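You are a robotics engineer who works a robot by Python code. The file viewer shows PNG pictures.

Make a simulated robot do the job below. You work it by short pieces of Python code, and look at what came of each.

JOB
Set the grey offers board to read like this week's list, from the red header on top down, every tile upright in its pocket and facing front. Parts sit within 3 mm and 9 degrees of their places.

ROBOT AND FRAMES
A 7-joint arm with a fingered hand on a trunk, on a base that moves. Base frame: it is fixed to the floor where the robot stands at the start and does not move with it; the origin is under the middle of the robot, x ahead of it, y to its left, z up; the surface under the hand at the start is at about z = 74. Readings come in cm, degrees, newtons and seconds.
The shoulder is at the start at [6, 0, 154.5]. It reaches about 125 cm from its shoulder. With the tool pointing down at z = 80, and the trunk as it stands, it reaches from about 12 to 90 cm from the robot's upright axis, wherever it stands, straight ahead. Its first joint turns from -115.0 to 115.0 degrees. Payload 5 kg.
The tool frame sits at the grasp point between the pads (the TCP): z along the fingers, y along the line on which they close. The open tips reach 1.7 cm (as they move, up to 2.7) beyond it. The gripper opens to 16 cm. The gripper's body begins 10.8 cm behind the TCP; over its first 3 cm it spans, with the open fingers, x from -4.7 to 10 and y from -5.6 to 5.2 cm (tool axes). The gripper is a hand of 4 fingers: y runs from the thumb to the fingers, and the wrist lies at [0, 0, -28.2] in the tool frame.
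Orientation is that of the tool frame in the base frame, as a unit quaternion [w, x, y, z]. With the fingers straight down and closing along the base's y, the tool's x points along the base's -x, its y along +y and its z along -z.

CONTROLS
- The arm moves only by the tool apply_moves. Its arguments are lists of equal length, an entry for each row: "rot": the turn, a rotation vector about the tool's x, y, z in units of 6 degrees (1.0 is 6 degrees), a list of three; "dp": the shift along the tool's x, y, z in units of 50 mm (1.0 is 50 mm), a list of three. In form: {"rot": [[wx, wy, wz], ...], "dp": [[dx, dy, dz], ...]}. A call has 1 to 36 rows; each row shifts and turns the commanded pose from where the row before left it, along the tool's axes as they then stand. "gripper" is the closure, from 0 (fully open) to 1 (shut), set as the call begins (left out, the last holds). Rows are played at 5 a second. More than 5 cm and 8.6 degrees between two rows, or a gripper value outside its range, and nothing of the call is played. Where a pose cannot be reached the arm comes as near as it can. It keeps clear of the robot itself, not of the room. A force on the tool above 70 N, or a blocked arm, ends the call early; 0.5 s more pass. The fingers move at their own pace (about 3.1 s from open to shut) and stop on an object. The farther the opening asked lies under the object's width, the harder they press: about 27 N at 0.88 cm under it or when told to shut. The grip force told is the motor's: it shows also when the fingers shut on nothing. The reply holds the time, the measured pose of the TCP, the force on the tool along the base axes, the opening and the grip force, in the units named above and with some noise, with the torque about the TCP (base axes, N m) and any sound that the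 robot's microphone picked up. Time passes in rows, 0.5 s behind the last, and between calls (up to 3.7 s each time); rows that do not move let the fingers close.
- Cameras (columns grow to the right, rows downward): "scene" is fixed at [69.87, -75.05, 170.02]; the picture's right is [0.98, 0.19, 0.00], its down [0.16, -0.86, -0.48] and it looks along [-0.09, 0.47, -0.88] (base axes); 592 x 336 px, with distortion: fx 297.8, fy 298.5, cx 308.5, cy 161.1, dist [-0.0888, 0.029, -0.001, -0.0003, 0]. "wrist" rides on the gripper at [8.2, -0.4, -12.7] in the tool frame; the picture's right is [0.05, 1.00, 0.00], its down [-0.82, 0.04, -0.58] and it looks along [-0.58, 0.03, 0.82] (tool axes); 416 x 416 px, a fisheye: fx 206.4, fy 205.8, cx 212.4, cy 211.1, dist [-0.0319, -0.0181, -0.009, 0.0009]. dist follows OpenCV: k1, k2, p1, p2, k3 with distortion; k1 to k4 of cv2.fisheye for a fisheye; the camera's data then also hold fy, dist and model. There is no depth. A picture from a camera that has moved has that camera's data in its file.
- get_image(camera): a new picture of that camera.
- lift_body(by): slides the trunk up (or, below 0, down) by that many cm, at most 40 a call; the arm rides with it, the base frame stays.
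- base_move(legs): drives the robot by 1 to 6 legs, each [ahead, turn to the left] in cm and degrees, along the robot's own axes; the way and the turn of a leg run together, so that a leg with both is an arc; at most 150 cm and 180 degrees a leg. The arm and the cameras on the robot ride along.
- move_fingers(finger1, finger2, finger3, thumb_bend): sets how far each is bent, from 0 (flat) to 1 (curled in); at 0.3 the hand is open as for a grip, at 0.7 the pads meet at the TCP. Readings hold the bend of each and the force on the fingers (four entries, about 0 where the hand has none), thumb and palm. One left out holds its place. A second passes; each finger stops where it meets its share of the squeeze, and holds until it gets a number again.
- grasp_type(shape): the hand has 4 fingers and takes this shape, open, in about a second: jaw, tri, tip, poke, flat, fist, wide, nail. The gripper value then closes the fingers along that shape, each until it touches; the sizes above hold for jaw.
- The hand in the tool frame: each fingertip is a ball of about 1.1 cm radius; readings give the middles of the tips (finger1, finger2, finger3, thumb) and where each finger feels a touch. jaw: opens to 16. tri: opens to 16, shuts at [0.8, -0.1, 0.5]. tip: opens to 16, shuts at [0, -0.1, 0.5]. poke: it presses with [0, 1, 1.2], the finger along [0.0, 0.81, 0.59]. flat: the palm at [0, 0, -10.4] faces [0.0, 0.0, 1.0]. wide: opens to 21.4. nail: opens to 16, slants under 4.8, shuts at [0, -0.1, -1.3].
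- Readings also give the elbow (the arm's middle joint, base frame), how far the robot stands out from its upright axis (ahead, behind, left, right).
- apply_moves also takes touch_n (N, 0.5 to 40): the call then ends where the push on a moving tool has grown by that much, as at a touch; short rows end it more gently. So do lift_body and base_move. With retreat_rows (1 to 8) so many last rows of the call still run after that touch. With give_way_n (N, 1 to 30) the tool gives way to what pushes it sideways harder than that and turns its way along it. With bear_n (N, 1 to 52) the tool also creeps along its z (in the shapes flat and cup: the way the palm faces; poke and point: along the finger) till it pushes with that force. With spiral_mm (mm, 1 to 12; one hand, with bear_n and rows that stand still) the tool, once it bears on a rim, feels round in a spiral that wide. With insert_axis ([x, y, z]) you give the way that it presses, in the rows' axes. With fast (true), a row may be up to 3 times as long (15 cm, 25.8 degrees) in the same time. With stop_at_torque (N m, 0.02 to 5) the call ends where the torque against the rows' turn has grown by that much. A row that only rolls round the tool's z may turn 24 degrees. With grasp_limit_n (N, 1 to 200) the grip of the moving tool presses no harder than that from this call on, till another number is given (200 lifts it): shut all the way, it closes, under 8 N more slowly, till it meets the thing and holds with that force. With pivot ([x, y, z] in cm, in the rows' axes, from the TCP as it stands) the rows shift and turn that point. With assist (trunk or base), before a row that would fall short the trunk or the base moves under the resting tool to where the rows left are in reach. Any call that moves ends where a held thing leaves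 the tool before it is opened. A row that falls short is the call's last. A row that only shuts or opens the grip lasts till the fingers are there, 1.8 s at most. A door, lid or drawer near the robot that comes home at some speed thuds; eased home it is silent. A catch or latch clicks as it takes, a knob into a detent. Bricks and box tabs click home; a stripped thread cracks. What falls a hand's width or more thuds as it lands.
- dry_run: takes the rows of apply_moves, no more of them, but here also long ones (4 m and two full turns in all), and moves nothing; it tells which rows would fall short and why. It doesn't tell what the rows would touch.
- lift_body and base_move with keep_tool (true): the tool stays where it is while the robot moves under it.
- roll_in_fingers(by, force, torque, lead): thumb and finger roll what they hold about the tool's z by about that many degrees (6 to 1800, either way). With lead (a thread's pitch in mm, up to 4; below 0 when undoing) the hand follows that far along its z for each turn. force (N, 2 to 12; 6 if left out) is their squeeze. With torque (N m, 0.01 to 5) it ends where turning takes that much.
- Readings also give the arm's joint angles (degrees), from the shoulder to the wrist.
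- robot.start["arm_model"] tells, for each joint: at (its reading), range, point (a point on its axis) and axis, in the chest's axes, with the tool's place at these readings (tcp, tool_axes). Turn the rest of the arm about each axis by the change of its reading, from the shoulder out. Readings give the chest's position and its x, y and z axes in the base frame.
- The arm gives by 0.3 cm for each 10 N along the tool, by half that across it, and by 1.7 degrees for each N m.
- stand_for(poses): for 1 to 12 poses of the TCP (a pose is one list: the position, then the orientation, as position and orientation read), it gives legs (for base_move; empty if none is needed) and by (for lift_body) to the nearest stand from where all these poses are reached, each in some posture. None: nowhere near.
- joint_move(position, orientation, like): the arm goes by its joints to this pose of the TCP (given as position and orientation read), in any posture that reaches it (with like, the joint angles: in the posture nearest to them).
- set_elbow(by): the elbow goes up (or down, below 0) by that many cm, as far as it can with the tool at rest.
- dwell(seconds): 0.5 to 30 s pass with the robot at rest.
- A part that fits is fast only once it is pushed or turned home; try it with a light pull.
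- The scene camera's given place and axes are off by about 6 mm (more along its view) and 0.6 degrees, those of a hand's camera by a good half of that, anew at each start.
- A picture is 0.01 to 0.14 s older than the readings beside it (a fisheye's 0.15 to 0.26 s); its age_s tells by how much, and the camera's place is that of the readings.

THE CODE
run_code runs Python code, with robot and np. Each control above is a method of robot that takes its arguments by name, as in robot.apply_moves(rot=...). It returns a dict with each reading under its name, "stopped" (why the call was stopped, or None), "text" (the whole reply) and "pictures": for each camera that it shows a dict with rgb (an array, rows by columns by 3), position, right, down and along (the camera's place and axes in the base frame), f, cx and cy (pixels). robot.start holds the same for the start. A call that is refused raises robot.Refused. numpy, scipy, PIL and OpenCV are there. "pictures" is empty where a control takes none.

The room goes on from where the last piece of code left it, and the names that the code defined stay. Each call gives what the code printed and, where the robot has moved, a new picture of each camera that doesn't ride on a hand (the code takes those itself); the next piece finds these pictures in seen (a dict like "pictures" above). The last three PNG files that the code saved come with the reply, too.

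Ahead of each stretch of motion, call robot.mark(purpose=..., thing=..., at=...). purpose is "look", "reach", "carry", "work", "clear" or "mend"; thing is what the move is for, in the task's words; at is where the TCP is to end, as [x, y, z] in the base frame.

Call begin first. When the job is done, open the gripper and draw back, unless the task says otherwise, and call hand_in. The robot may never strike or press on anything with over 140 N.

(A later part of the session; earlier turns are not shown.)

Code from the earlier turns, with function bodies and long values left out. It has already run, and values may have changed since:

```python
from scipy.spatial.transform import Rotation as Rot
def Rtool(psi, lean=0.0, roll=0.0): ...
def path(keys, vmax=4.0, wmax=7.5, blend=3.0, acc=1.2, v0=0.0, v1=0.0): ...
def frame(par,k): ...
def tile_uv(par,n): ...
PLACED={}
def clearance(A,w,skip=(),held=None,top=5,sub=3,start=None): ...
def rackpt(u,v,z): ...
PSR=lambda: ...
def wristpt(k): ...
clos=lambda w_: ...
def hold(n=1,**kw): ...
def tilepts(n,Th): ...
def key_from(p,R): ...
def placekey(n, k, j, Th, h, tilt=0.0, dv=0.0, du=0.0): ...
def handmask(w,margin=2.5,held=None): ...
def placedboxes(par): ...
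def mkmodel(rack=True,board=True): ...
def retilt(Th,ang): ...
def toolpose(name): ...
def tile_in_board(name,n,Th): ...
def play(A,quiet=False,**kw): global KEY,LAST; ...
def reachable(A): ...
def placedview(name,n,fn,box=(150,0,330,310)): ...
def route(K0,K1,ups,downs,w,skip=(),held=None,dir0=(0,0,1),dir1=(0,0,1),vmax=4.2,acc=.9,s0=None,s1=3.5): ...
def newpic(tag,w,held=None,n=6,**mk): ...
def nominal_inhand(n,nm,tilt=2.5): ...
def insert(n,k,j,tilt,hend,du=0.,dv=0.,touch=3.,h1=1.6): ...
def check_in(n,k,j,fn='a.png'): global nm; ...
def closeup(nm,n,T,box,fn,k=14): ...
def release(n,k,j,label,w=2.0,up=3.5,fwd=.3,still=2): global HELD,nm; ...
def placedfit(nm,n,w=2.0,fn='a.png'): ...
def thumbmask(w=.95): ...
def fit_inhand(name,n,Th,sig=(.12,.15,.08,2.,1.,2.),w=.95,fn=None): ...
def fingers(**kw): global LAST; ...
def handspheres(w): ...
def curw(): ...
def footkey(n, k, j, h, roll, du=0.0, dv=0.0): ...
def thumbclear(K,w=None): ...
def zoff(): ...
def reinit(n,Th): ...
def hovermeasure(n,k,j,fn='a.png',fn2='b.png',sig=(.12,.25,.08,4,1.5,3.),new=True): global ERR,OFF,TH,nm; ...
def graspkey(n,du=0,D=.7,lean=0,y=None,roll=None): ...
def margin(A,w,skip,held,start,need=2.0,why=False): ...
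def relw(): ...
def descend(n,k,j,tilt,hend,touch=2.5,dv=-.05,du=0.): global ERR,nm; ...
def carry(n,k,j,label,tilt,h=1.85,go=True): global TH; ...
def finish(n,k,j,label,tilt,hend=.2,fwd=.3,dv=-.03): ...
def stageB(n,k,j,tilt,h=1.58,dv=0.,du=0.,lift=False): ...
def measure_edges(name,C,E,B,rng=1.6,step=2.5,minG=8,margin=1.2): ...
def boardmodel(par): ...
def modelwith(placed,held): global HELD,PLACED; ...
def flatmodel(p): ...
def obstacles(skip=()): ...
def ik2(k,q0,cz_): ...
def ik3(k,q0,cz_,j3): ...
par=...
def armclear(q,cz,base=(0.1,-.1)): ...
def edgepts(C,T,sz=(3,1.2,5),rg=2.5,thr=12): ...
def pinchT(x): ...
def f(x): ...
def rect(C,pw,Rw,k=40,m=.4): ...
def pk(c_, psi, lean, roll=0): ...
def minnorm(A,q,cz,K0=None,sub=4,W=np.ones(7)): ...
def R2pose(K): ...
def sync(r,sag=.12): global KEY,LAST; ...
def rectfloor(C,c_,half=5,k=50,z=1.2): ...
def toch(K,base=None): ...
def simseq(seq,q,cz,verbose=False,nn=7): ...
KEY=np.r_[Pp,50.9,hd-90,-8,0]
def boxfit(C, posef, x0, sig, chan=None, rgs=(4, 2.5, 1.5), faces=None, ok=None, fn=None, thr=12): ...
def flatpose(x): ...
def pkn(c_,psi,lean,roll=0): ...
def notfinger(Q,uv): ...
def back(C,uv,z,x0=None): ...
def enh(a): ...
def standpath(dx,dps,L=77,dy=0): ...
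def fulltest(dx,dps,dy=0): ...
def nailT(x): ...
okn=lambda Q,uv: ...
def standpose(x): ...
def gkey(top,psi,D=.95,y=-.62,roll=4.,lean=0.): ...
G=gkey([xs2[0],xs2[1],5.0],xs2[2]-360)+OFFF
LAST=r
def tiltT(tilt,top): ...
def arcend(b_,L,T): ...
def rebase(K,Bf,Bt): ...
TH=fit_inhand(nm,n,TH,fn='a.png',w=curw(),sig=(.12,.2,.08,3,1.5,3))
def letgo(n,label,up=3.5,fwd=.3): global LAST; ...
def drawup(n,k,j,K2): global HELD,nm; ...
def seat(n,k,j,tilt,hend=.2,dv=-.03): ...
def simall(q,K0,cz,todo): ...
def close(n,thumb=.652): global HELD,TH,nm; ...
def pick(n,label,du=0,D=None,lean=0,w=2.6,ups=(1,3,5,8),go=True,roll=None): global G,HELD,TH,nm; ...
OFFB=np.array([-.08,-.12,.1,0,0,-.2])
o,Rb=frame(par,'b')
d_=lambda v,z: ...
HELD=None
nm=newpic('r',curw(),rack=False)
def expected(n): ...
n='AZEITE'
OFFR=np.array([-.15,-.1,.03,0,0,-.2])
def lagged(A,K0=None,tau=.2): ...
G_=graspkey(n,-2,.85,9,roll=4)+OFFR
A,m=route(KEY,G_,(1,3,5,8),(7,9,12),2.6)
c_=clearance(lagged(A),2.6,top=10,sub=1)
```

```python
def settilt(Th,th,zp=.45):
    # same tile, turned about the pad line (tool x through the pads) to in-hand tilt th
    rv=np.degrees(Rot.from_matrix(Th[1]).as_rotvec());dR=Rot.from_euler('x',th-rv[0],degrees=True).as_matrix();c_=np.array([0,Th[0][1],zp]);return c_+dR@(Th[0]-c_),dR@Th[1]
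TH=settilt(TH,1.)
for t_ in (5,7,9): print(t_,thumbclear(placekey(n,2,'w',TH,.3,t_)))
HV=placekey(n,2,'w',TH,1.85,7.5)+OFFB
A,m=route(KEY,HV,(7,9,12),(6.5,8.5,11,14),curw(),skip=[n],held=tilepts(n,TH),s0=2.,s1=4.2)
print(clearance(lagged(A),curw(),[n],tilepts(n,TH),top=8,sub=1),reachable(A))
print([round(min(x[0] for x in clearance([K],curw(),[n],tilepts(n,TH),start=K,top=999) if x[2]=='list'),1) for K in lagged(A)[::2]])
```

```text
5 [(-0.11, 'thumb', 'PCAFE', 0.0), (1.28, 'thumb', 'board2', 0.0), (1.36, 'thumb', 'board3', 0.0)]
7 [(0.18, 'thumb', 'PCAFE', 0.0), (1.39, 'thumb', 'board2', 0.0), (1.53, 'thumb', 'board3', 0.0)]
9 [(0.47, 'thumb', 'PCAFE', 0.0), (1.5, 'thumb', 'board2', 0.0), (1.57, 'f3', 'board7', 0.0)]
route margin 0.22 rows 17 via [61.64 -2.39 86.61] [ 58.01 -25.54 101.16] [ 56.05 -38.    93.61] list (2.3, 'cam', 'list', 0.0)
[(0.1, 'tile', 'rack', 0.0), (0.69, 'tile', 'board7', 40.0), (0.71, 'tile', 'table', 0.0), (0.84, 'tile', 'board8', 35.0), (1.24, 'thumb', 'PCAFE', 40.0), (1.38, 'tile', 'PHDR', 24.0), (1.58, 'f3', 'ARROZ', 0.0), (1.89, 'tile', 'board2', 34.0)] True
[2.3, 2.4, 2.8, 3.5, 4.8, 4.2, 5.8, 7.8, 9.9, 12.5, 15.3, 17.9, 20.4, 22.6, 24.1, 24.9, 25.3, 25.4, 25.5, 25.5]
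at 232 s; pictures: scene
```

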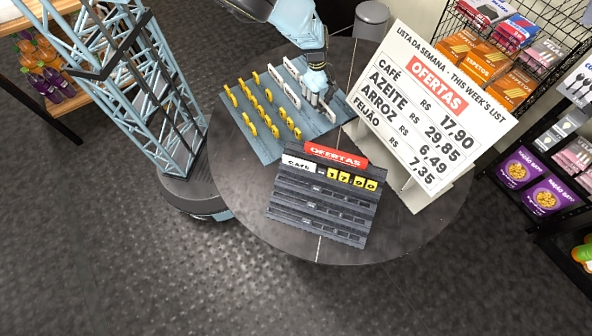

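```python
def route(K0,K1,ups,downs,w,skip=(),held=None,dir0=(0,0,1),dir1=(0,0,1),vmax=4.2,acc=.9,s0=None,s1=3.5):
    cands=[]
    for u_ in ups:
      for d_ in downs:
        a_=K0+np.r_[np.array(dir0)*u_,0,0,0];b_=K1+np.r_[np.array(dir1)*d_,0,0,0];dd=b_[:2]-a_[:2];nrm=np.array([dd[1],-dd[0]])/np.linalg.norm(dd);nrm*=-np.sign(nrm[0])
        for f in (.35,.5,.65):
          for lat in (0,3,6,10,14):
            for dz in (1,3,5,7.5,10):
                v=a_+(b_-a_)*f;v[:2]+=nrm*lat;v[2]+=dz;K=[K0,a_,v,b_,K1]
                cands.append((sum(np.linalg.norm((q-p)[:3]) for p,q in zip(K[:-1],K[1:])),K,[u_*.85 if s0 is None else u_-s0,30,d_-s1]))
    cands.sort(key=lambda c_:c_[0]);best=None
    for L,K,bl in cands:
        A=path(K,vmax=vmax,acc=acc,blend=bl);m=margin(A,w,skip,held,K0)
        if m>=0: m=min(m,margin(lagged(A,K0)[1::2],w,skip,held,K0)+.05)
        if best is None or m>best[0]: best=(m,A,K)
        if m>=0: break
    print('route margin',round(best[0],2),'rows',len(best[1]),'via',best[2][1][:3],best[2][2][:3],best[2][3][:3],'list',[x for x in clearance(best[1],w,skip,held,top=999,start=K0) if x[2].startswith('list')][0]);return best[1],best[0]
print(carry(n,2,'w','AZEITE',7.5))
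```

```text
route margin 0.06 rows 18 via [61.64 -2.39 88.61] [ 58.01 -25.54 100.66] [ 56.05 -38.    95.61] list (2.3, 'cam', 'list', 0.0)
t 236.5   p [56.18, -38.17, 86.89] err [ 0.13 -0.17 -0.22] F [0.1, 0.3, -0.1] w 1.02 ff [4.2, 3.4, 4.3, 0.0, 11.6, 0.0]
   j [46.4, 71.1, 15.2, 107.6, 61.7, -4.6, -7.2] tips [[3.01, 1.48, 0.62], [-0.05, 1.44, 0.65], [-2.99, 1.39, 0.57], [0.05, -1.54, 0.31]] [[2.96, 0.6, 0.65], [-0.02, 0.66, 0.61], [-2.97, 0.61, 0.47], [0.05, -0.59, 0.29]]
h53 [-0.11, 0.18, -0.01, 0.01, 0.34, 0.11]
inhand n 81 rms 0.31 top [2.05 0.16 0.14] bottom [1.28 0.04 5.08] rot [ 1.4  -8.91  0.01] sd [0.01 0.01 0.03 0.17 0.77 0.09]
>> bottom - pocket [-0.12 -0.02  1.94] yaw lean tilt [0.28 0.46 8.09]
   off [ 0.07 -0.09  0.02 -0.15 -0.03 -0.4 ]
True
at 236 s; pictures: scene, a.png, b.png
```

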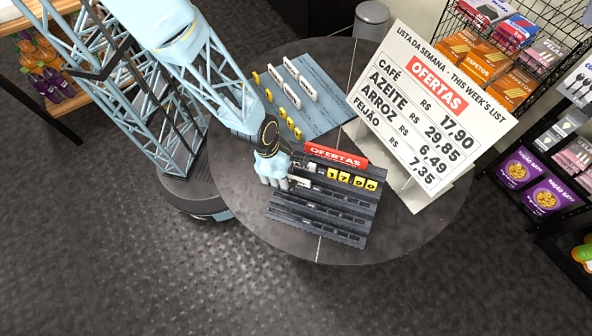

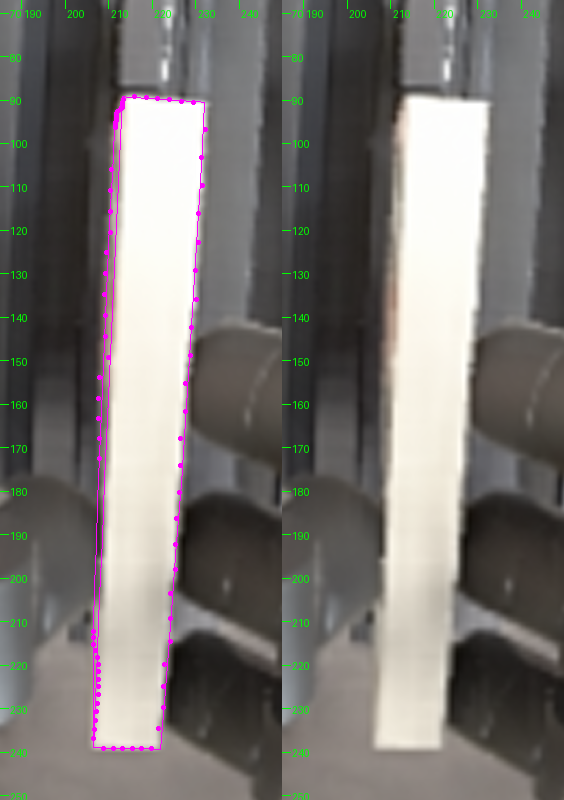

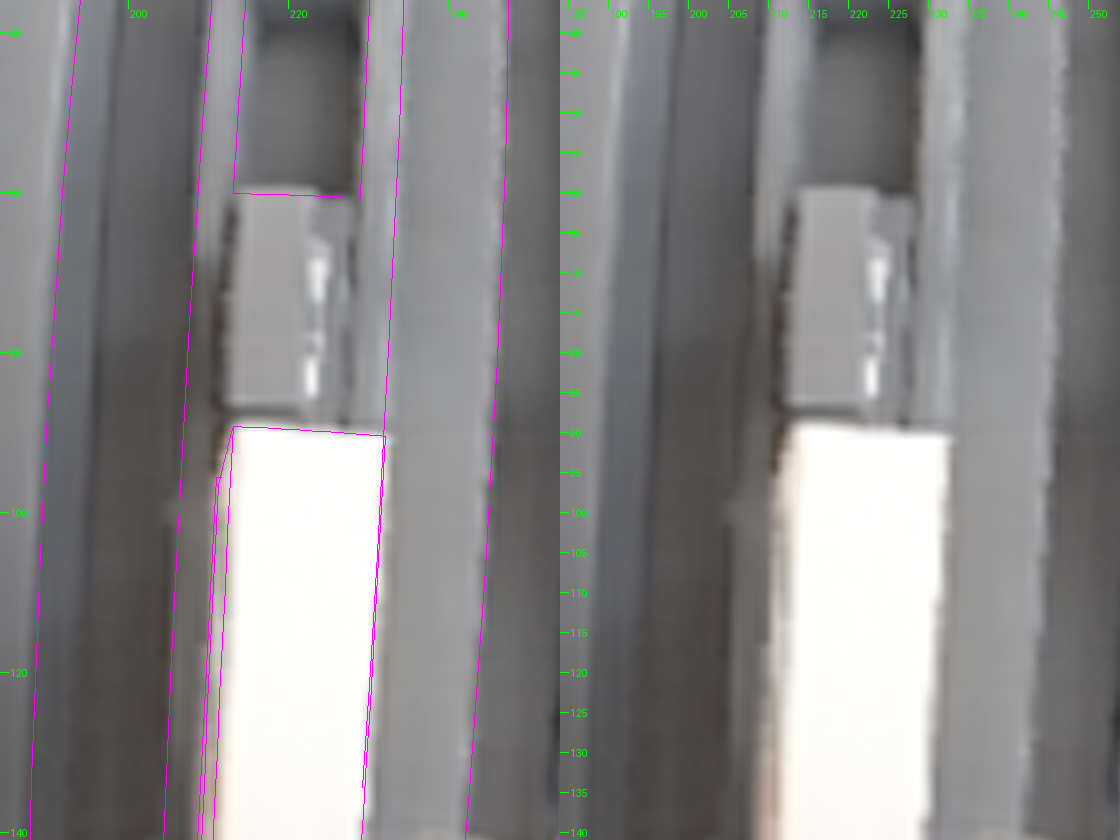

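```python
ok=seat(n,2,'w',7.8,hend=.35)
```

```text
stage B step [ 0.16 -0.   -0.24 -0.27 -0.46 -0.29]
t 237.8   p [56.18, -38.16, 86.61] err [-0.03 -0.16 -0.26] F [1.2, -0.5, -1.2] w 1.02 ff [4.1, 3.5, 4.4, 0.1, 11.7, 0.1]
   j [44.8, 71.0, 13.8, 107.1, 62.7, -3.5, -6.9] tips [[3.01, 1.48, 0.62], [-0.05, 1.44, 0.65], [-2.99, 1.39, 0.57], [0.05, -1.54, 0.31]] [[2.95, 0.58, 0.56], [0.03, 0.58, 0.57], [-3.03, 0.66, 0.48], [0.0, -0.56, 0.32]]
h54 [-0.1, 0.21, 0.1, -0.09, 0.27, 0.08]
inhand n 79 rms 0.28 top [2.05 0.15 0.11] bottom [1.32 0.03 5.05] rot [ 1.36 -8.42  0.03] sd [0.01 0.01 0.03 0.17 0.76 0.08]
>> bottom - pocket [ 0.03 -0.02  1.77] yaw lean tilt [0.19 0.48 7.74]
   off [ 0.07 -0.1  -0.04 -0.35 -0.03 -0.38]
first step [ 0.   -0.03 -0.14 -0.17 -0.48  0.06] end clearance [(0.28, 'thumb', 'PCAFE', 0.0), (1.46, 'thumb', 'board2', 0.0), (1.6, 'thumb', 'board3', 0.0)]
t 239.3   p [56.22, -38.05, 85.48] err [ 0.   -0.07 -0.18] F [-0.7, 0.3, 0.0] w 1.06 ff [3.5, 3.3, 4.8, 0.1, 12.0, 0.1]
   j [44.5, 72.4, 13.6, 106.0, 62.7, -3.6, -6.7] tips [[3.01, 1.48, 0.62], [-0.05, 1.44, 0.65], [-3.04, 1.41, 0.47], [0.05, -1.54, 0.31]] [[2.95, 0.61, 0.56], [-0.01, 0.64, 0.6], [-2.95, 0.56, 0.57], [0.0, -0.61, 0.38]]
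i55 [-0.07, 0.22, -0.02, 0.06, 0.17, 0.15]
>> foot - pocket [ 0.   -0.03  0.47] yaw lean tilt [-0.1   0.15  7.76]
   top face shift px [-0.6  -0.06]
in
at 239 s; pictures: scene, a.png, b.png
```

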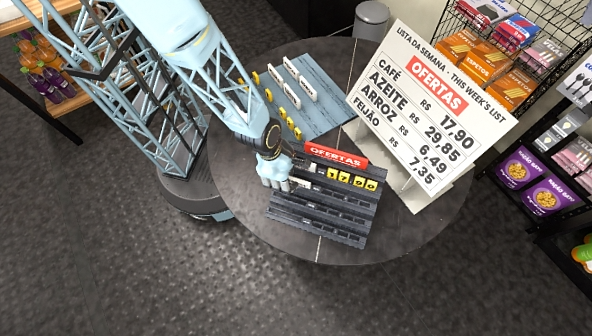

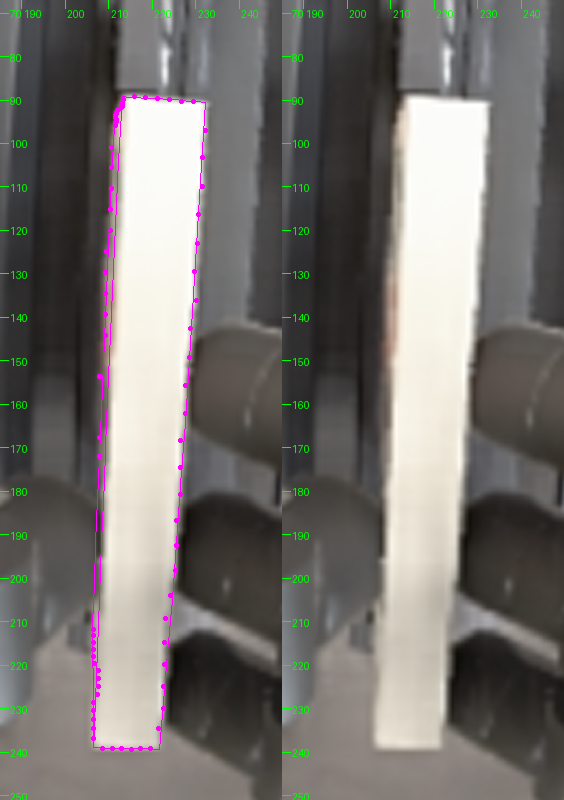

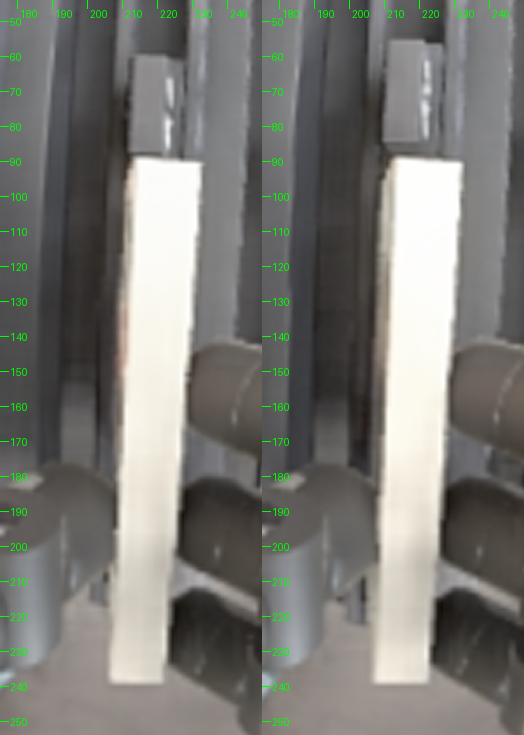

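```python
ok,K2=letgo(n,'AZEITE',fwd=.1);print(ok)
if ok: r=drawup(n,2,'w',K2)
```

```text
t 240.7   p [56.22, -38.09, 85.48] err [ 0.   -0.11 -0.18] F [-0.4, 0.4, -1.1] w 1.61 ff [0.0, 0.1, 0.1, 0.1, 0.4, 0.0]
   j [44.6, 72.4, 13.6, 106.0, 62.6, -3.7, -6.7] tips [[2.97, 1.76, 0.53], [0.03, 1.8, 0.61], [-3.04, 1.84, 0.62], [0.04, -1.95, 0.41]] 
True
draw-up clearance [(0.28, 'thumb', 'PCAFE', 0.0), (1.39, 'thumb', 'board3', 0.0)]
t 242.1   p [56.27, -38.2, 88.88] err [ 0.07 -0.12 -0.28] F [0.2, -0.4, 1.4] w 1.82 ff [0.0, 0.0, 0.1, 0.1, 0.0, 0.0]
r56 [-0.11, -0.06, 0.19, -0.04, 0.1, -0.04]
at 242 s; pictures: scene, a.png
```

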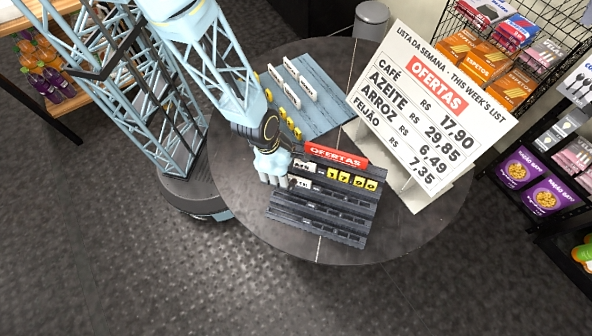

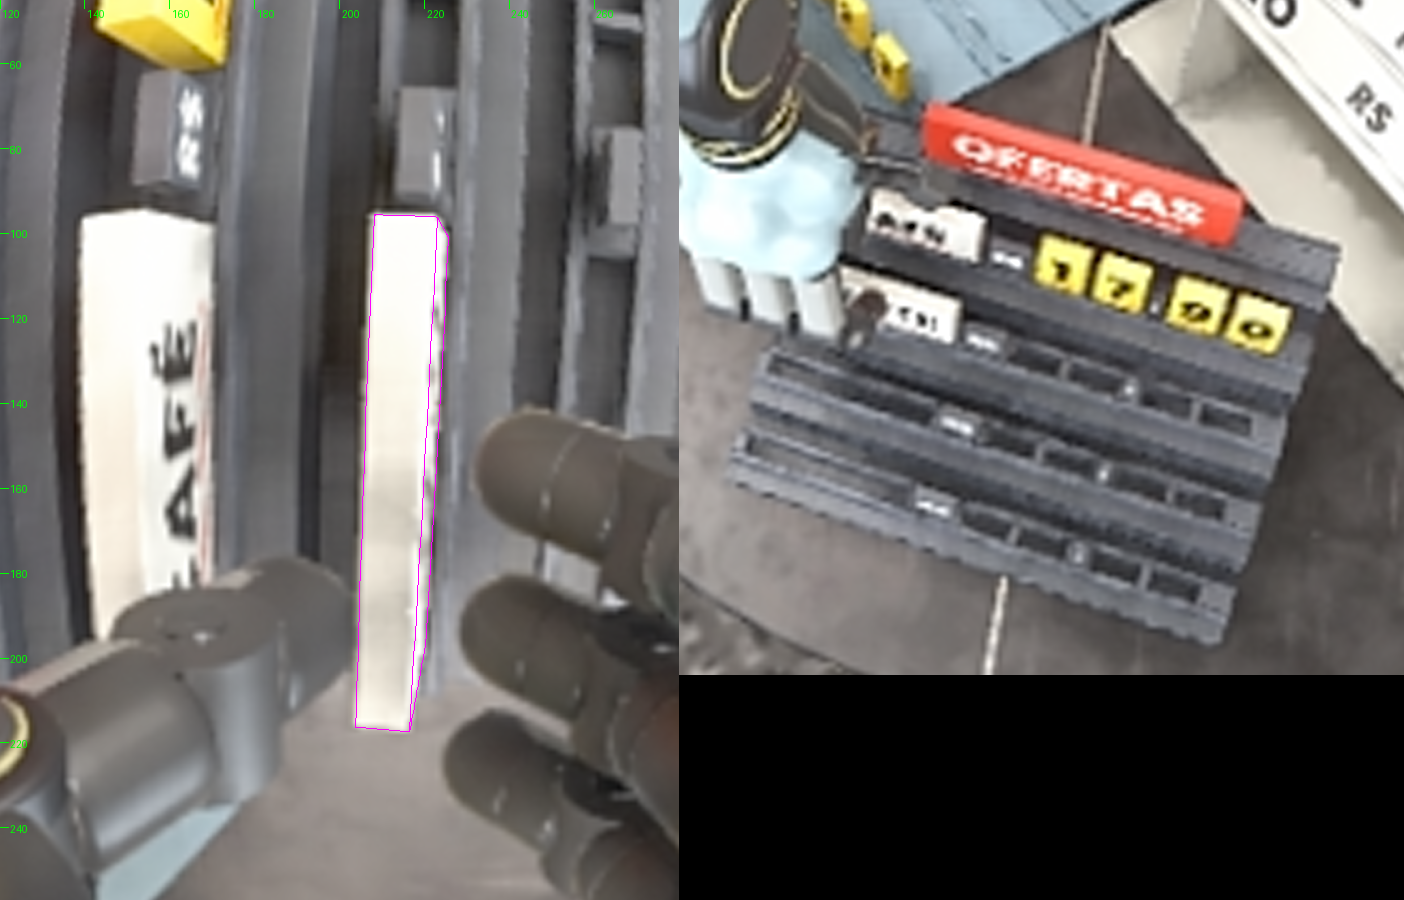

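```python
def pick(n,label,du=0,D=None,lean=0,w=2.6,ups=(1,3,5,8),go=True,roll=None,y=None):
    global nm,TH,HELD,G
    dig=len(n)<3;D=(.85 if dig else .7) if D is None else D
    G=graspkey(n,du,D,lean,y=(-.2 if dig else .03) if y is None else y,roll=(1.5 if dig else -3.5) if roll is None else roll)+OFFR;A,m=route(KEY,G,ups,(7,9,12),w)
    print('at grasp',[x for x in clearance([G-OFFR],w,start=G-OFFR,top=12) if x[2]!=n][:4])
    if m<0 or not reachable(list(A)+[G+[0,0,6,0,0,0]] if len(A)<36 else A) or not go: print(clearance(A,w,top=8));return False
    robot.mark(purpose='reach',thing=label,at=G[:3].tolist())
    r=play(A,gripper=clos(w))
    if r['stopped']: return False
    nm=newpic('g',w,board=False);tp,tR=toolpose(nm);o,R=frame(par,'r');e=(tp-(G-OFFR)[:3])@R;e[2]=r['position'][2]+.05-(G-OFFR)[2];print('grasp err uvz',e,key_from(tp,tR)[3:]-G[3:],'off',KEY[:3]-tp)
    if abs(e).max()>.55: return False
    if abs(e[0])>.45 or abs(e[1])>.33 or e[2]>.22 or e[2]<-.4: play([KEY+np.r_[R@np.where(abs(e)>.13,-e,0),0,0,0]],quiet=True)
    return close(n) or LAST['finger forces'][4]>1.5
def besttilt(n,k,j,T,need=.35,lo=1.,hi=11.,h=.3):
    for t_ in np.arange(lo,hi+.01,.5):
        K=placekey(n,k,j,T,h,t_)
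        if min(x[0] for x in clearance([K],curw(),[n],start=K,top=3))>=need: return float(t_)
    return hi
OFFR=np.array([-.15,-.05,.13,0,0,-.2])
n='2b';ok=pick(n,'2 of 29,85');print(ok)
if ok: print('tilt',besttilt(n,2,0,settilt(TH,np.degrees(Rot.from_matrix(TH[1]).as_rotvec())[0]+1.5)))
```

```text
route margin 0.18 rows 13 via [ 56.2  -38.08  92.16] [ 53.49 -25.5   92.32] [ 50.78 -12.91  86.48] list (13.06, 'palm', 'list', 13.0)
at grasp [(0.45, 'f2', '7a', 0.0), (0.73, 'f3', '6b', 0.0), (1.03, 'f1', '3', 0.0), (1.03, 'f3', '2a', 0.0)]
t 245.2   p [50.76, -12.96, 79.2] err [-0.02 -0.05 -0.28] F [0.0, -0.4, -0.7] w 2.44 ff [0.1, 0.1, 0.0, 0.0, 0.0, 0.0]
   j [41.2, 90.1, 34.3, 113.7, 57.9, -39.9, 42.0] tips [[3.04, 2.3, 0.69], [-0.01, 2.29, 0.67], [-2.98, 2.34, 0.71], [0.07, -2.68, 0.42]] 
g57 [-0.09, 0.02, -0.03, -0.16, -0.02, -0.08]
grasp err uvz [-0.1  -0.04 -0.1 ] [0.   0.07 0.17] off [-0.05 -0.09  0.1 ]
t 246.4 None p [50.77, -12.95, 79.2] w 4.21 gf 3.8 ff [0.0, 3.0, 0.0, 0.0, 3.3, 0.1] bend [0.64, 0.73, 0.64, 0.64] 
   tips [[3.04, 2.3, 0.69], [0.02, 0.68, 0.11], [-2.98, 2.34, 0.71], [-0.01, -2.51, 0.38]] [None, [0.0, -0.23, 0.25], None, [0.01, -1.32, 0.34]]
c58 [-0.06, -0.03, -0.02, -0.21, 0.02, -0.01]
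inhand n 55 rms 0.23 top [ 0.04 -0.72 -0.32] bottom [-0.06 -0.04  4.63] rot [-7.82 -1.13  0.17] sd [0.03 0.01 0.05 0.23 0.27 0.41]
True
tilt 3.5
at 246 s; pictures: scene, c.png
```

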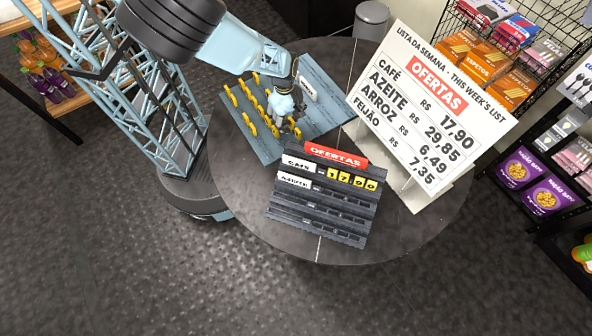

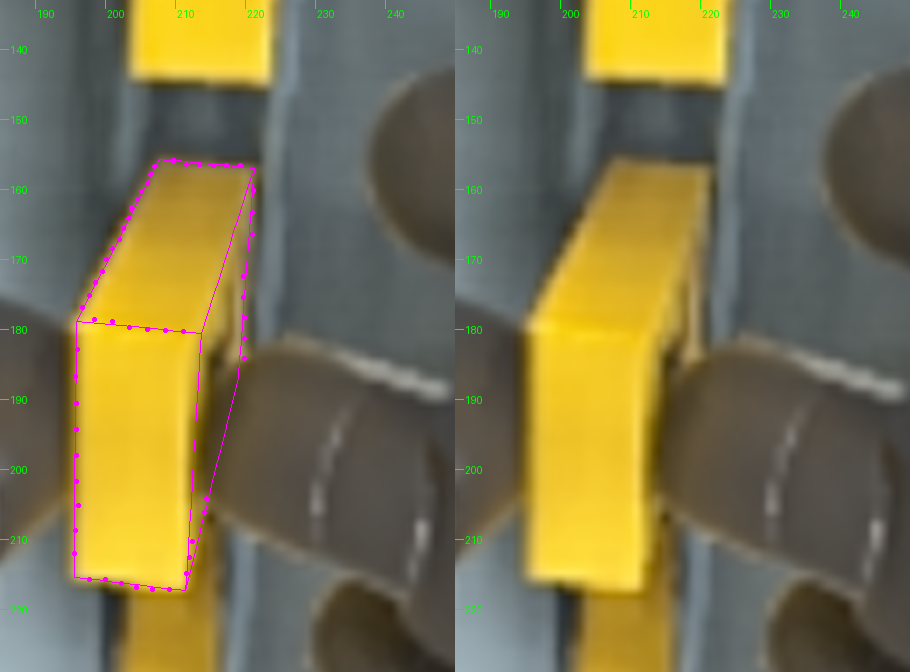

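```python
OFFB=np.array([-.02,-.08,.08,0,0,-.35])
ok=carry(n,2,0,'2 of 29,85',3.5);print(ok,'tilt',besttilt(n,2,0,TH,.45))
```

```text
route margin 0.06 rows 17 via [ 50.78 -12.91  86.48] [ 51.49 -32.09  97.41] [ 68.88 -40.22  93.34] list (13.06, 'palm', 'list', 0.0)
t 250.3   p [69.09, -40.38, 86.64] err [ 0.21 -0.16 -0.2 ] F [0.9, -0.1, -0.6] w 4.11 ff [0.1, 6.4, 0.0, 0.0, 6.2, 0.0]
   j [57.7, 88.8, 45.6, 80.2, 115.7, -42.4, -76.9] tips [[3.04, 2.3, 0.69], [0.02, 0.68, 0.11], [-2.98, 2.34, 0.71], [0.06, -2.29, 0.34]] [None, [0.05, -0.12, 0.22], None, [0.0, -1.26, 0.33]]
h59 [-0.13, 0.12, 0.03, 0.02, 0.29, 0.06]
inhand n 55 rms 0.24 top [ 0.03 -0.75 -0.32] bottom [-0.07  0.17  4.59] rot [-10.57  -1.07   1.08] sd [0.03 0.01 0.05 0.23 0.29 0.42]
>> bottom - pocket [ 0.16 -0.17  1.95] yaw lean tilt [-0.93 -0.28  0.86]
   off [-0.22 -0.08 -0.02  0.04  0.26 -0.46]
True tilt 1.0
at 250 s; pictures: scene, a.png, b.png
```

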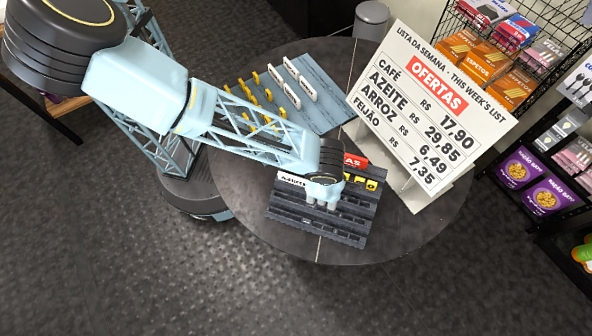

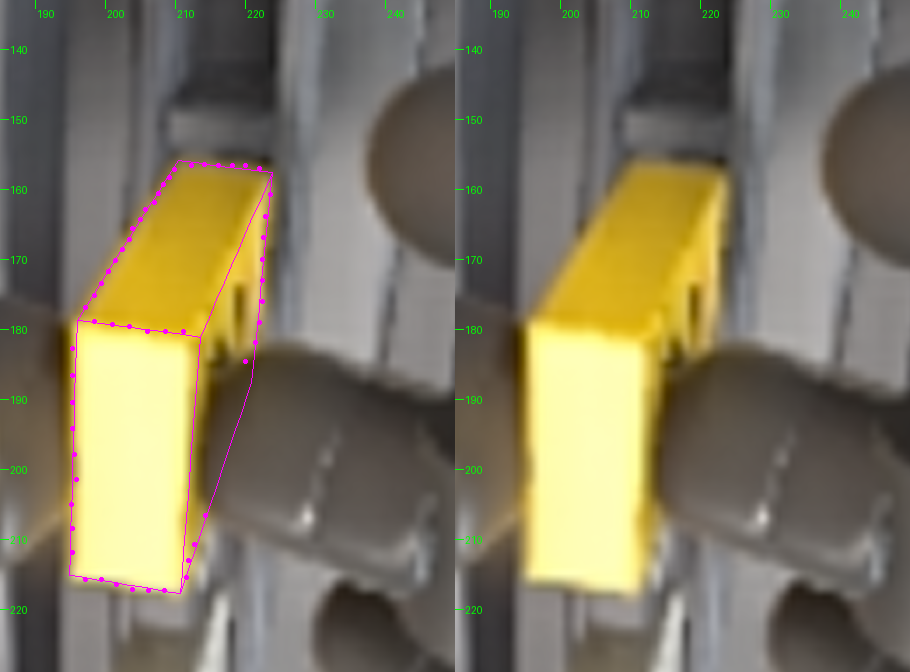

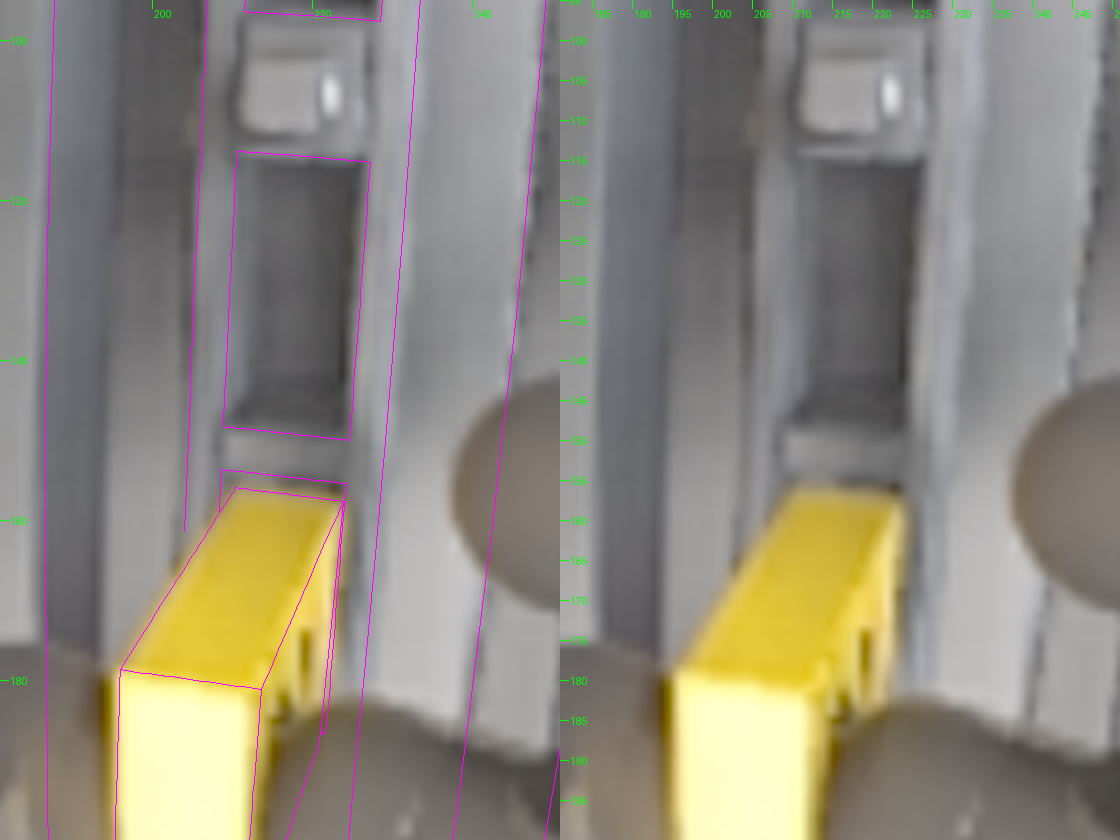

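```python
def letgo(n,label,up=3.5,fwd=.1):
    global LAST
    o,Rb=frame(par,'b');K2=KEY+np.r_[Rb@[0,-fwd,up],0,0,0]
    robot.mark(purpose='clear',thing=label,at=K2[:3].tolist())
    if len(n)<3:
        cl=[x[0] for x in clearance([KEY-zoff()],curw(),[n],start=KEY-zoff(),top=30) if x[1]=='thumb'];c_=min(cl) if cl else 1.
        db=float(np.clip((c_-.12)/12,.012,.028));r=fingers(finger2=.635,thumb_bend=.652-db)
    else: r=hold(1,gripper=clos(relw()))
    ok=max(r['finger forces'][:5])<.6 and r['fingertips'][1][1]>1.7
    return ok,K2
def put(n,k,j,label,tilt,hend=.25):
    if not seat(n,k,j,tilt,hend=hend): return False
    ok,K2=letgo(n,label)
    if not ok: print('fingers not clear');return False
    drawup(n,k,j,K2);return True
print(put(n,2,0,'2 of 29,85',2.))
```

```text
stage B step [-0.16  0.08 -0.26  0.99  0.31  1.13]
t 251.7   p [68.9, -40.23, 86.43] err [ 0.19 -0.09 -0.15] F [-0.1, 0.0, 0.6] w 4.11 ff [0.0, 6.3, 0.0, 0.0, 6.3, 0.0]
   j [58.6, 89.3, 46.2, 80.4, 115.7, -42.1, -78.9] tips [[3.04, 2.3, 0.69], [0.02, 0.68, 0.11], [-2.98, 2.34, 0.71], [0.06, -2.29, 0.34]] [None, [-0.03, -0.11, 0.19], None, [0.01, -1.28, 0.29]]
h60 [-0.08, 0.18, 0.09, -0.21, 0.19, 0.06]
inhand n 54 rms 0.24 top [ 0.04 -0.74 -0.34] bottom [-0.08  0.17  4.58] rot [-10.56  -1.35   0.86] sd [0.03 0.01 0.05 0.24 0.28 0.46]
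>> bottom - pocket [-0.03 -0.11  1.67] yaw lean tilt [0.42 0.38 1.82]
   off [-0.14 -0.04  0.03 -0.26 -0.38 -0.26]
first step [ 0.06  0.03 -0.2  -0.49 -0.38  0.18] end clearance [(0.64, 'thumb', 'P1b', 0.0), (1.23, 'thumb', 'board3', 0.0), (1.25, 'thumb', 'board2', 0.0)]
t 253.3   p [68.89, -40.28, 85.02] err [ 0.11 -0.19 -0.16] F [0.0, 0.6, -0.7] w 4.1 ff [0.0, 5.9, 0.1, 0.1, 6.5, 0.1]
   j [58.2, 91.0, 46.3, 78.4, 116.1, -42.7, -79.6] tips [[3.04, 2.3, 0.69], [0.02, 0.68, 0.11], [-2.98, 2.34, 0.71], [0.06, -2.29, 0.34]] [None, [-0.07, -0.11, 0.15], None, [-0.04, -1.32, 0.32]]
i61 [-0.06, 0.07, -0.1, -0.08, 0.14, 0.02]
>> foot - pocket [-0.01 -0.04  0.33] yaw lean tilt [-0.14 -0.44  2.2 ]
   top face shift px [0.74 0.19]
in
t 254.5 None p [68.9, -40.29, 85.04] w 4.59 gf 0.1 ff [0.0, 0.0, 0.0, 0.0, 0.0, 0.1] bend [0.64, 0.64, 0.64, 0.61] 
   tips [[3.04, 2.3, 0.69], [0.01, 2.34, 0.51], [-2.98, 2.34, 0.71], [-0.04, -2.84, 0.39]] 
draw-up clearance [(0.37, 'thumb', 'P1b', 0.0), (0.89, 'thumb', 'board3', 0.0)]
t 255.8   p [68.76, -40.37, 88.46] err [-0.   -0.18 -0.22] F [-0.7, 1.2, -0.2] w 4.55 ff [0.0, 0.0, 0.0, 0.1, 0.0, 0.1]
r62 [-0.03, -0.2, 0.18, -0.18, 0.25, -0.04]
True
at 256 s; pictures: scene, b.png, a.png
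```

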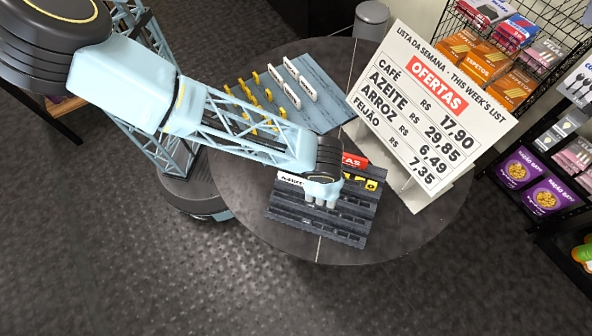

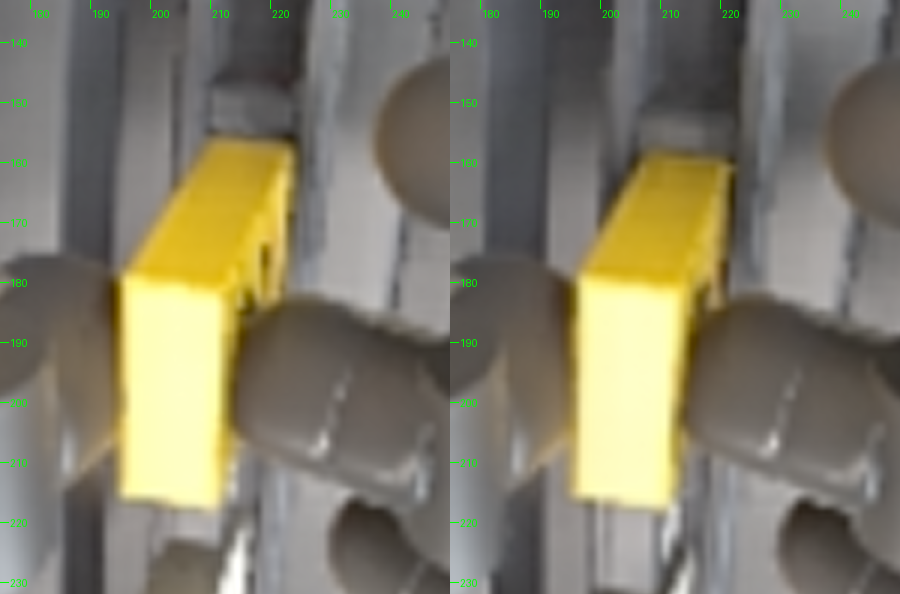

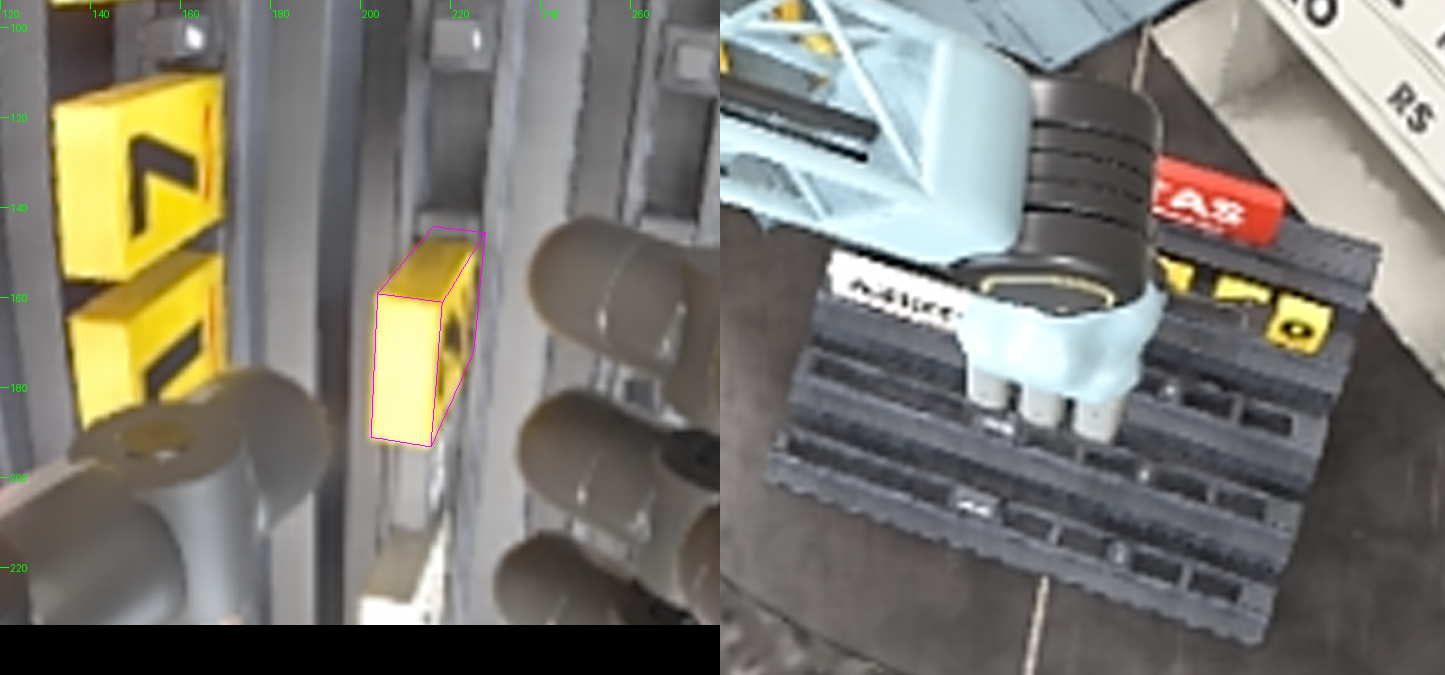

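```python
def expected(n):
    if len(n)<3 and LAST['finger forces'][4]>2.6: return settilt(TH,np.degrees(Rot.from_matrix(TH[1]).as_rotvec())[0]-1.5)
    return TH[0].copy(),TH[1].copy()
OFFB=np.array([-.14,-.05,.03,0,0,-.35]);OFFR=np.array([-.1,-.07,.16,0,0,-.2])
def fetch(n_,k,j,label,need=.55,lo=2.,**kw):
    global n,TILT
    n=n_
    if not pick(n,label,**kw): print('pick failed');return False
    TILT=besttilt(n,k,j,expected(n),need,lo=lo);print('tilt',TILT)
    if not carry(n,k,j,label,TILT): print('carry failed');return False
    TILT=besttilt(n,k,j,TH,need,lo=lo);print('tilt now',TILT);return True
print(fetch('9b',2,1,'9 of 29,85',roll=2.5))
```

```text
route margin 0.04 rows 17 via [ 68.76 -40.19  89.68] [ 49.52 -29.5   95.59] [ 33.87 -14.02  86.5 ] list (17.86, 'thumb', 'liststand', 0.0)
at grasp [(1.03, 'f1', '9c', 0.0), (1.82, 'thumb', '6a', 0.0), (2.91, 'f1', 'rack', 0.0), (2.91, 'f2', 'rack', 0.0)]
t 259.7   p [33.8, -14.29, 79.35] err [-0.07 -0.27 -0.15] F [1.5, 0.5, 0.0] w 2.71 ff [0.0, 0.0, 0.0, 0.0, 0.1, 0.0]
   j [62.1, 100.1, 31.0, 129.8, 35.1, -56.1, 44.7] tips [[2.99, 2.24, 0.56], [0.02, 2.45, 0.67], [-3.04, 2.32, 0.58], [-0.01, -2.53, 0.44]] 
g63 [-0.16, 0.07, -0.19, -0.13, -0.26, -0.11]
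grasp err uvz [0.14 0.01 0.06] [ 0.42  0.23 -0.21] off [-0.21  0.02 -0.1 ]
t 261.0 None p [33.82, -14.27, 79.38] w 4.17 gf 4.5 ff [0.1, 4.0, 0.0, 0.0, 4.2, 0.1] bend [0.64, 0.73, 0.64, 0.65] 
   tips [[2.99, 2.24, 0.56], [-0.05, 0.71, 0.11], [-3.04, 2.32, 0.58], [0.03, -2.37, 0.44]] [None, [-0.01, -0.22, 0.2], None, [0.0, -1.41, 0.26]]
c64 [-0.1, 0.02, -0.07, -0.1, -0.25, -0.11]
inhand n 57 rms 0.25 top [-0.3  -0.78 -0.06] bottom [-0.23  0.05  4.87] rot [-9.53  0.85 -0.3 ] sd [0.03 0.01 0.05 0.24 0.31 0.41]
tilt 2.0
route margin 0.04 rows 20 via [ 33.87 -14.02  88.5 ] [ 53.35 -27.38  97.76] [ 72.82 -40.75 101.01] list (15.02, 'thumb', 'liststand', 20.0)
t 265.4   p [72.7, -40.89, 86.87] err [-0.12 -0.14 -0.14] F [0.0, -0.1, -0.1] w 4.03 ff [0.1, 6.5, 0.1, 0.1, 6.3, 0.0]
   j [56.3, 93.7, 51.7, 70.8, 116.5, -50.5, -81.4] tips [[2.99, 2.24, 0.56], [-0.05, 0.71, 0.11], [-3.04, 2.32, 0.58], [0.05, -2.23, 0.33]] [None, [0.0, -0.05, 0.17], None, [-0.03, -1.28, 0.17]]
h65 [-0.09, 0.18, -0.17, -0.03, 0.11, -0.08]
inhand n 49 rms 0.23 top [-0.21 -0.61 -0.12] bottom [-0.24  0.12  4.83] rot [-8.36 -0.42 -0.16] sd [0.03 0.01 0.07 0.24 0.28 0.41]
>> bottom - pocket [-0.16  0.03  2.09] yaw lean tilt [-0.19 -1.24  4.69]
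   off [ 0.01 -0.06 -0.18  0.1  -0.04 -0.37]
tilt now 2.5
True
at 265 s; pictures: scene, c.png, a.png, b.png
```

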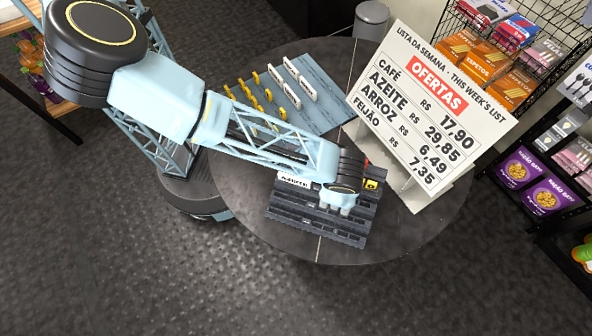

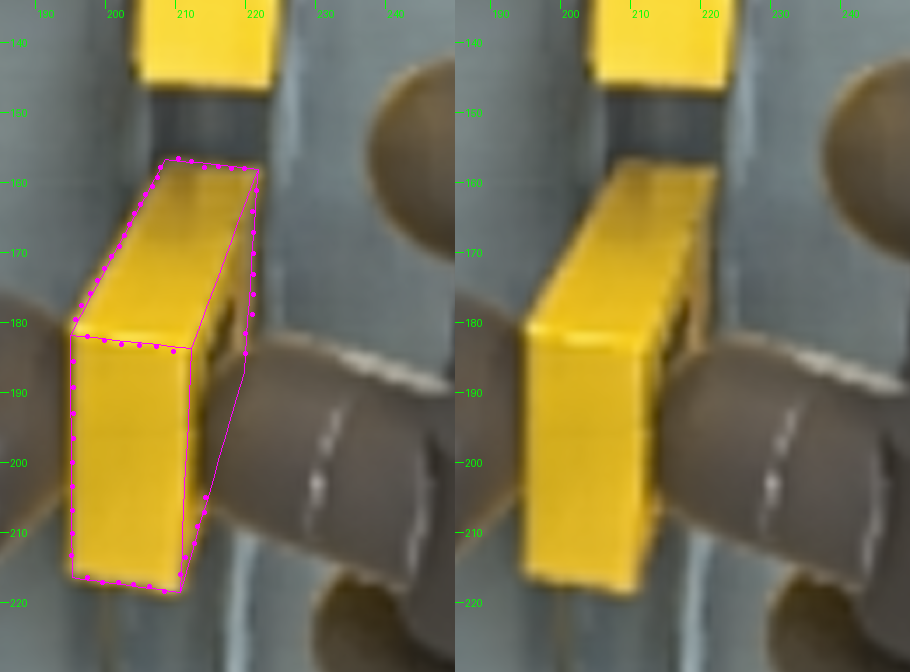

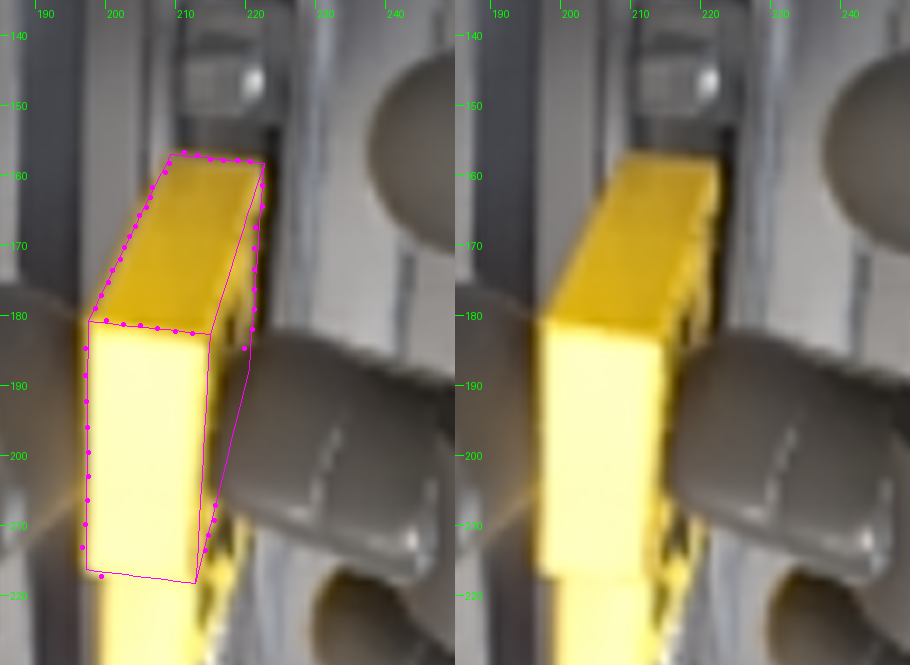

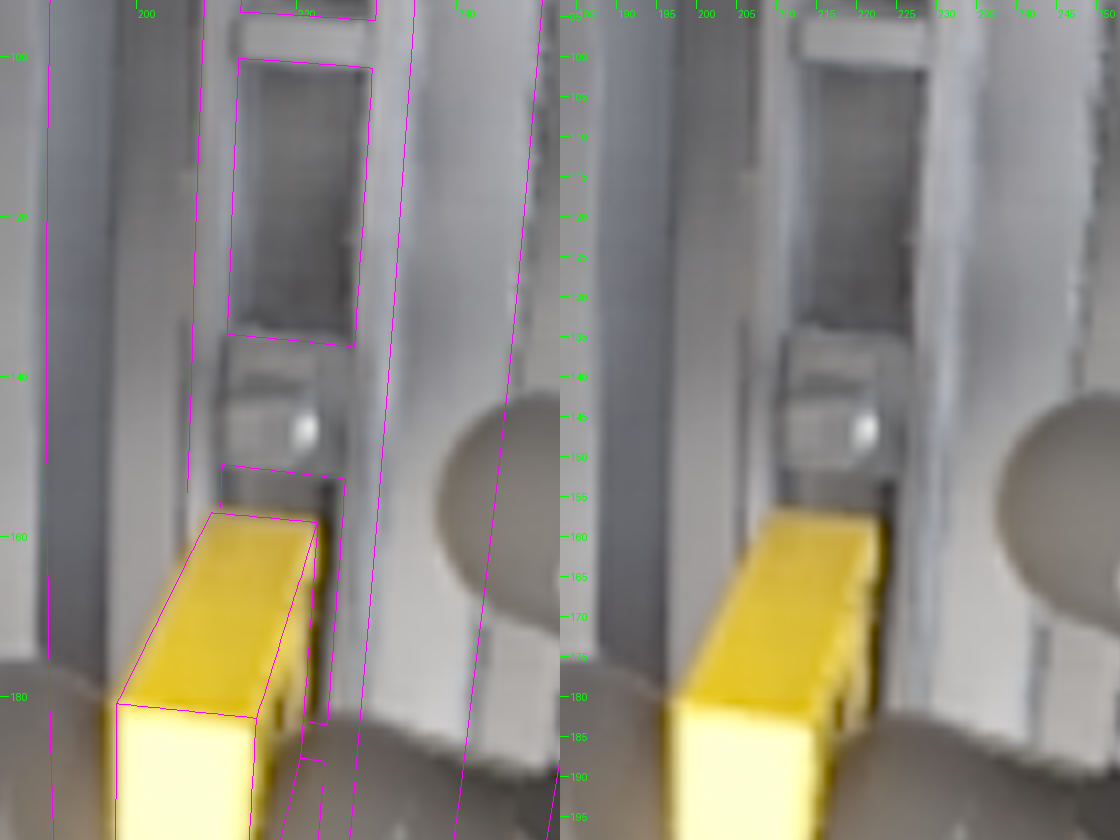

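```python
print(put(n,2,1,'9 of 29,85',3.))
```

```text
stage B step [ 0.07  0.07 -0.25  0.37  1.27 -1.69]
t 266.6   p [72.88, -40.77, 86.72] err [-0.   -0.09 -0.04] F [-0.8, -0.3, 0.4] w 4.03 ff [0.0, 6.4, 0.0, 0.0, 6.4, 0.0]
   j [55.9, 92.7, 50.3, 72.7, 114.2, -47.8, -78.5] tips [[2.99, 2.24, 0.56], [-0.05, 0.71, 0.11], [-3.04, 2.32, 0.58], [0.05, -2.23, 0.33]] [None, [0.04, 0.05, 0.25], None, [0.01, -1.19, 0.13]]
h66 [-0.03, -0.03, 0.04, -0.17, 0.07, -0.12]
inhand n 48 rms 0.24 top [-0.18 -0.6  -0.15] bottom [-0.25  0.1   4.8 ] rot [-8.07 -0.72  0.09] sd [0.04 0.01 0.07 0.23 0.28 0.49]
>> bottom - pocket [0.12 0.   1.63] yaw lean tilt [-0.31  0.01  3.14]
   off [-0.09 -0.08  0.02  0.13 -0.39 -0.22]
first step [-0.12 -0.02 -0.2   0.3  -0.01 -0.14] end clearance [(0.63, 'thumb', 'P7b', 0.0), (1.23, 'f3', 'P2b', 0.0), (1.34, 'thumb', 'board3', 0.0)]
t 268.2   p [72.86, -40.69, 85.07] err [ 0.09 -0.01 -0.22] F [-0.3, 1.3, 0.5] w 4.03 ff [0.0, 6.2, 0.0, 0.1, 6.7, 0.1]
   j [55.2, 94.1, 50.1, 70.9, 114.1, -48.1, -79.7] tips [[2.99, 2.24, 0.56], [-0.05, 0.71, 0.11], [-3.04, 2.32, 0.58], [0.05, -2.23, 0.33]] [None, [0.03, 0.03, 0.19], None, [0.03, -1.24, 0.33]]
i67 [-0.07, 0.08, -0.08, 0.0, 0.19, -0.09]
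>> foot - pocket [-0.01 -0.01  0.19] yaw lean tilt [ 0.21 -0.55  3.01]
   top face shift px [ 0.05 -0.23]
in
t 269.4 None p [72.86, -40.7, 85.07] w 4.57 gf 0.1 ff [0.0, 0.1, 0.0, 0.0, 0.1, 0.0] bend [0.64, 0.64, 0.64, 0.62] 
   tips [[2.99, 2.24, 0.56], [0.09, 2.23, 0.46], [-3.04, 2.32, 0.58], [0.12, -2.85, 0.42]] 
draw-up clearance [(0.32, 'thumb', 'P7b', 0.0), (0.92, 'thumb', 'board3', 0.0)]
t 270.8   p [72.9, -40.92, 88.69] err [ 0.15 -0.14 -0.1 ] F [0.3, 0.1, 0.7] w 4.56 ff [0.1, 0.0, 0.0, 0.0, 0.0, 0.0]
r68 [-0.19, -0.04, 0.13, -0.08, 0.04, -0.14]
True
at 271 s; pictures: scene, b.png, a.png
```

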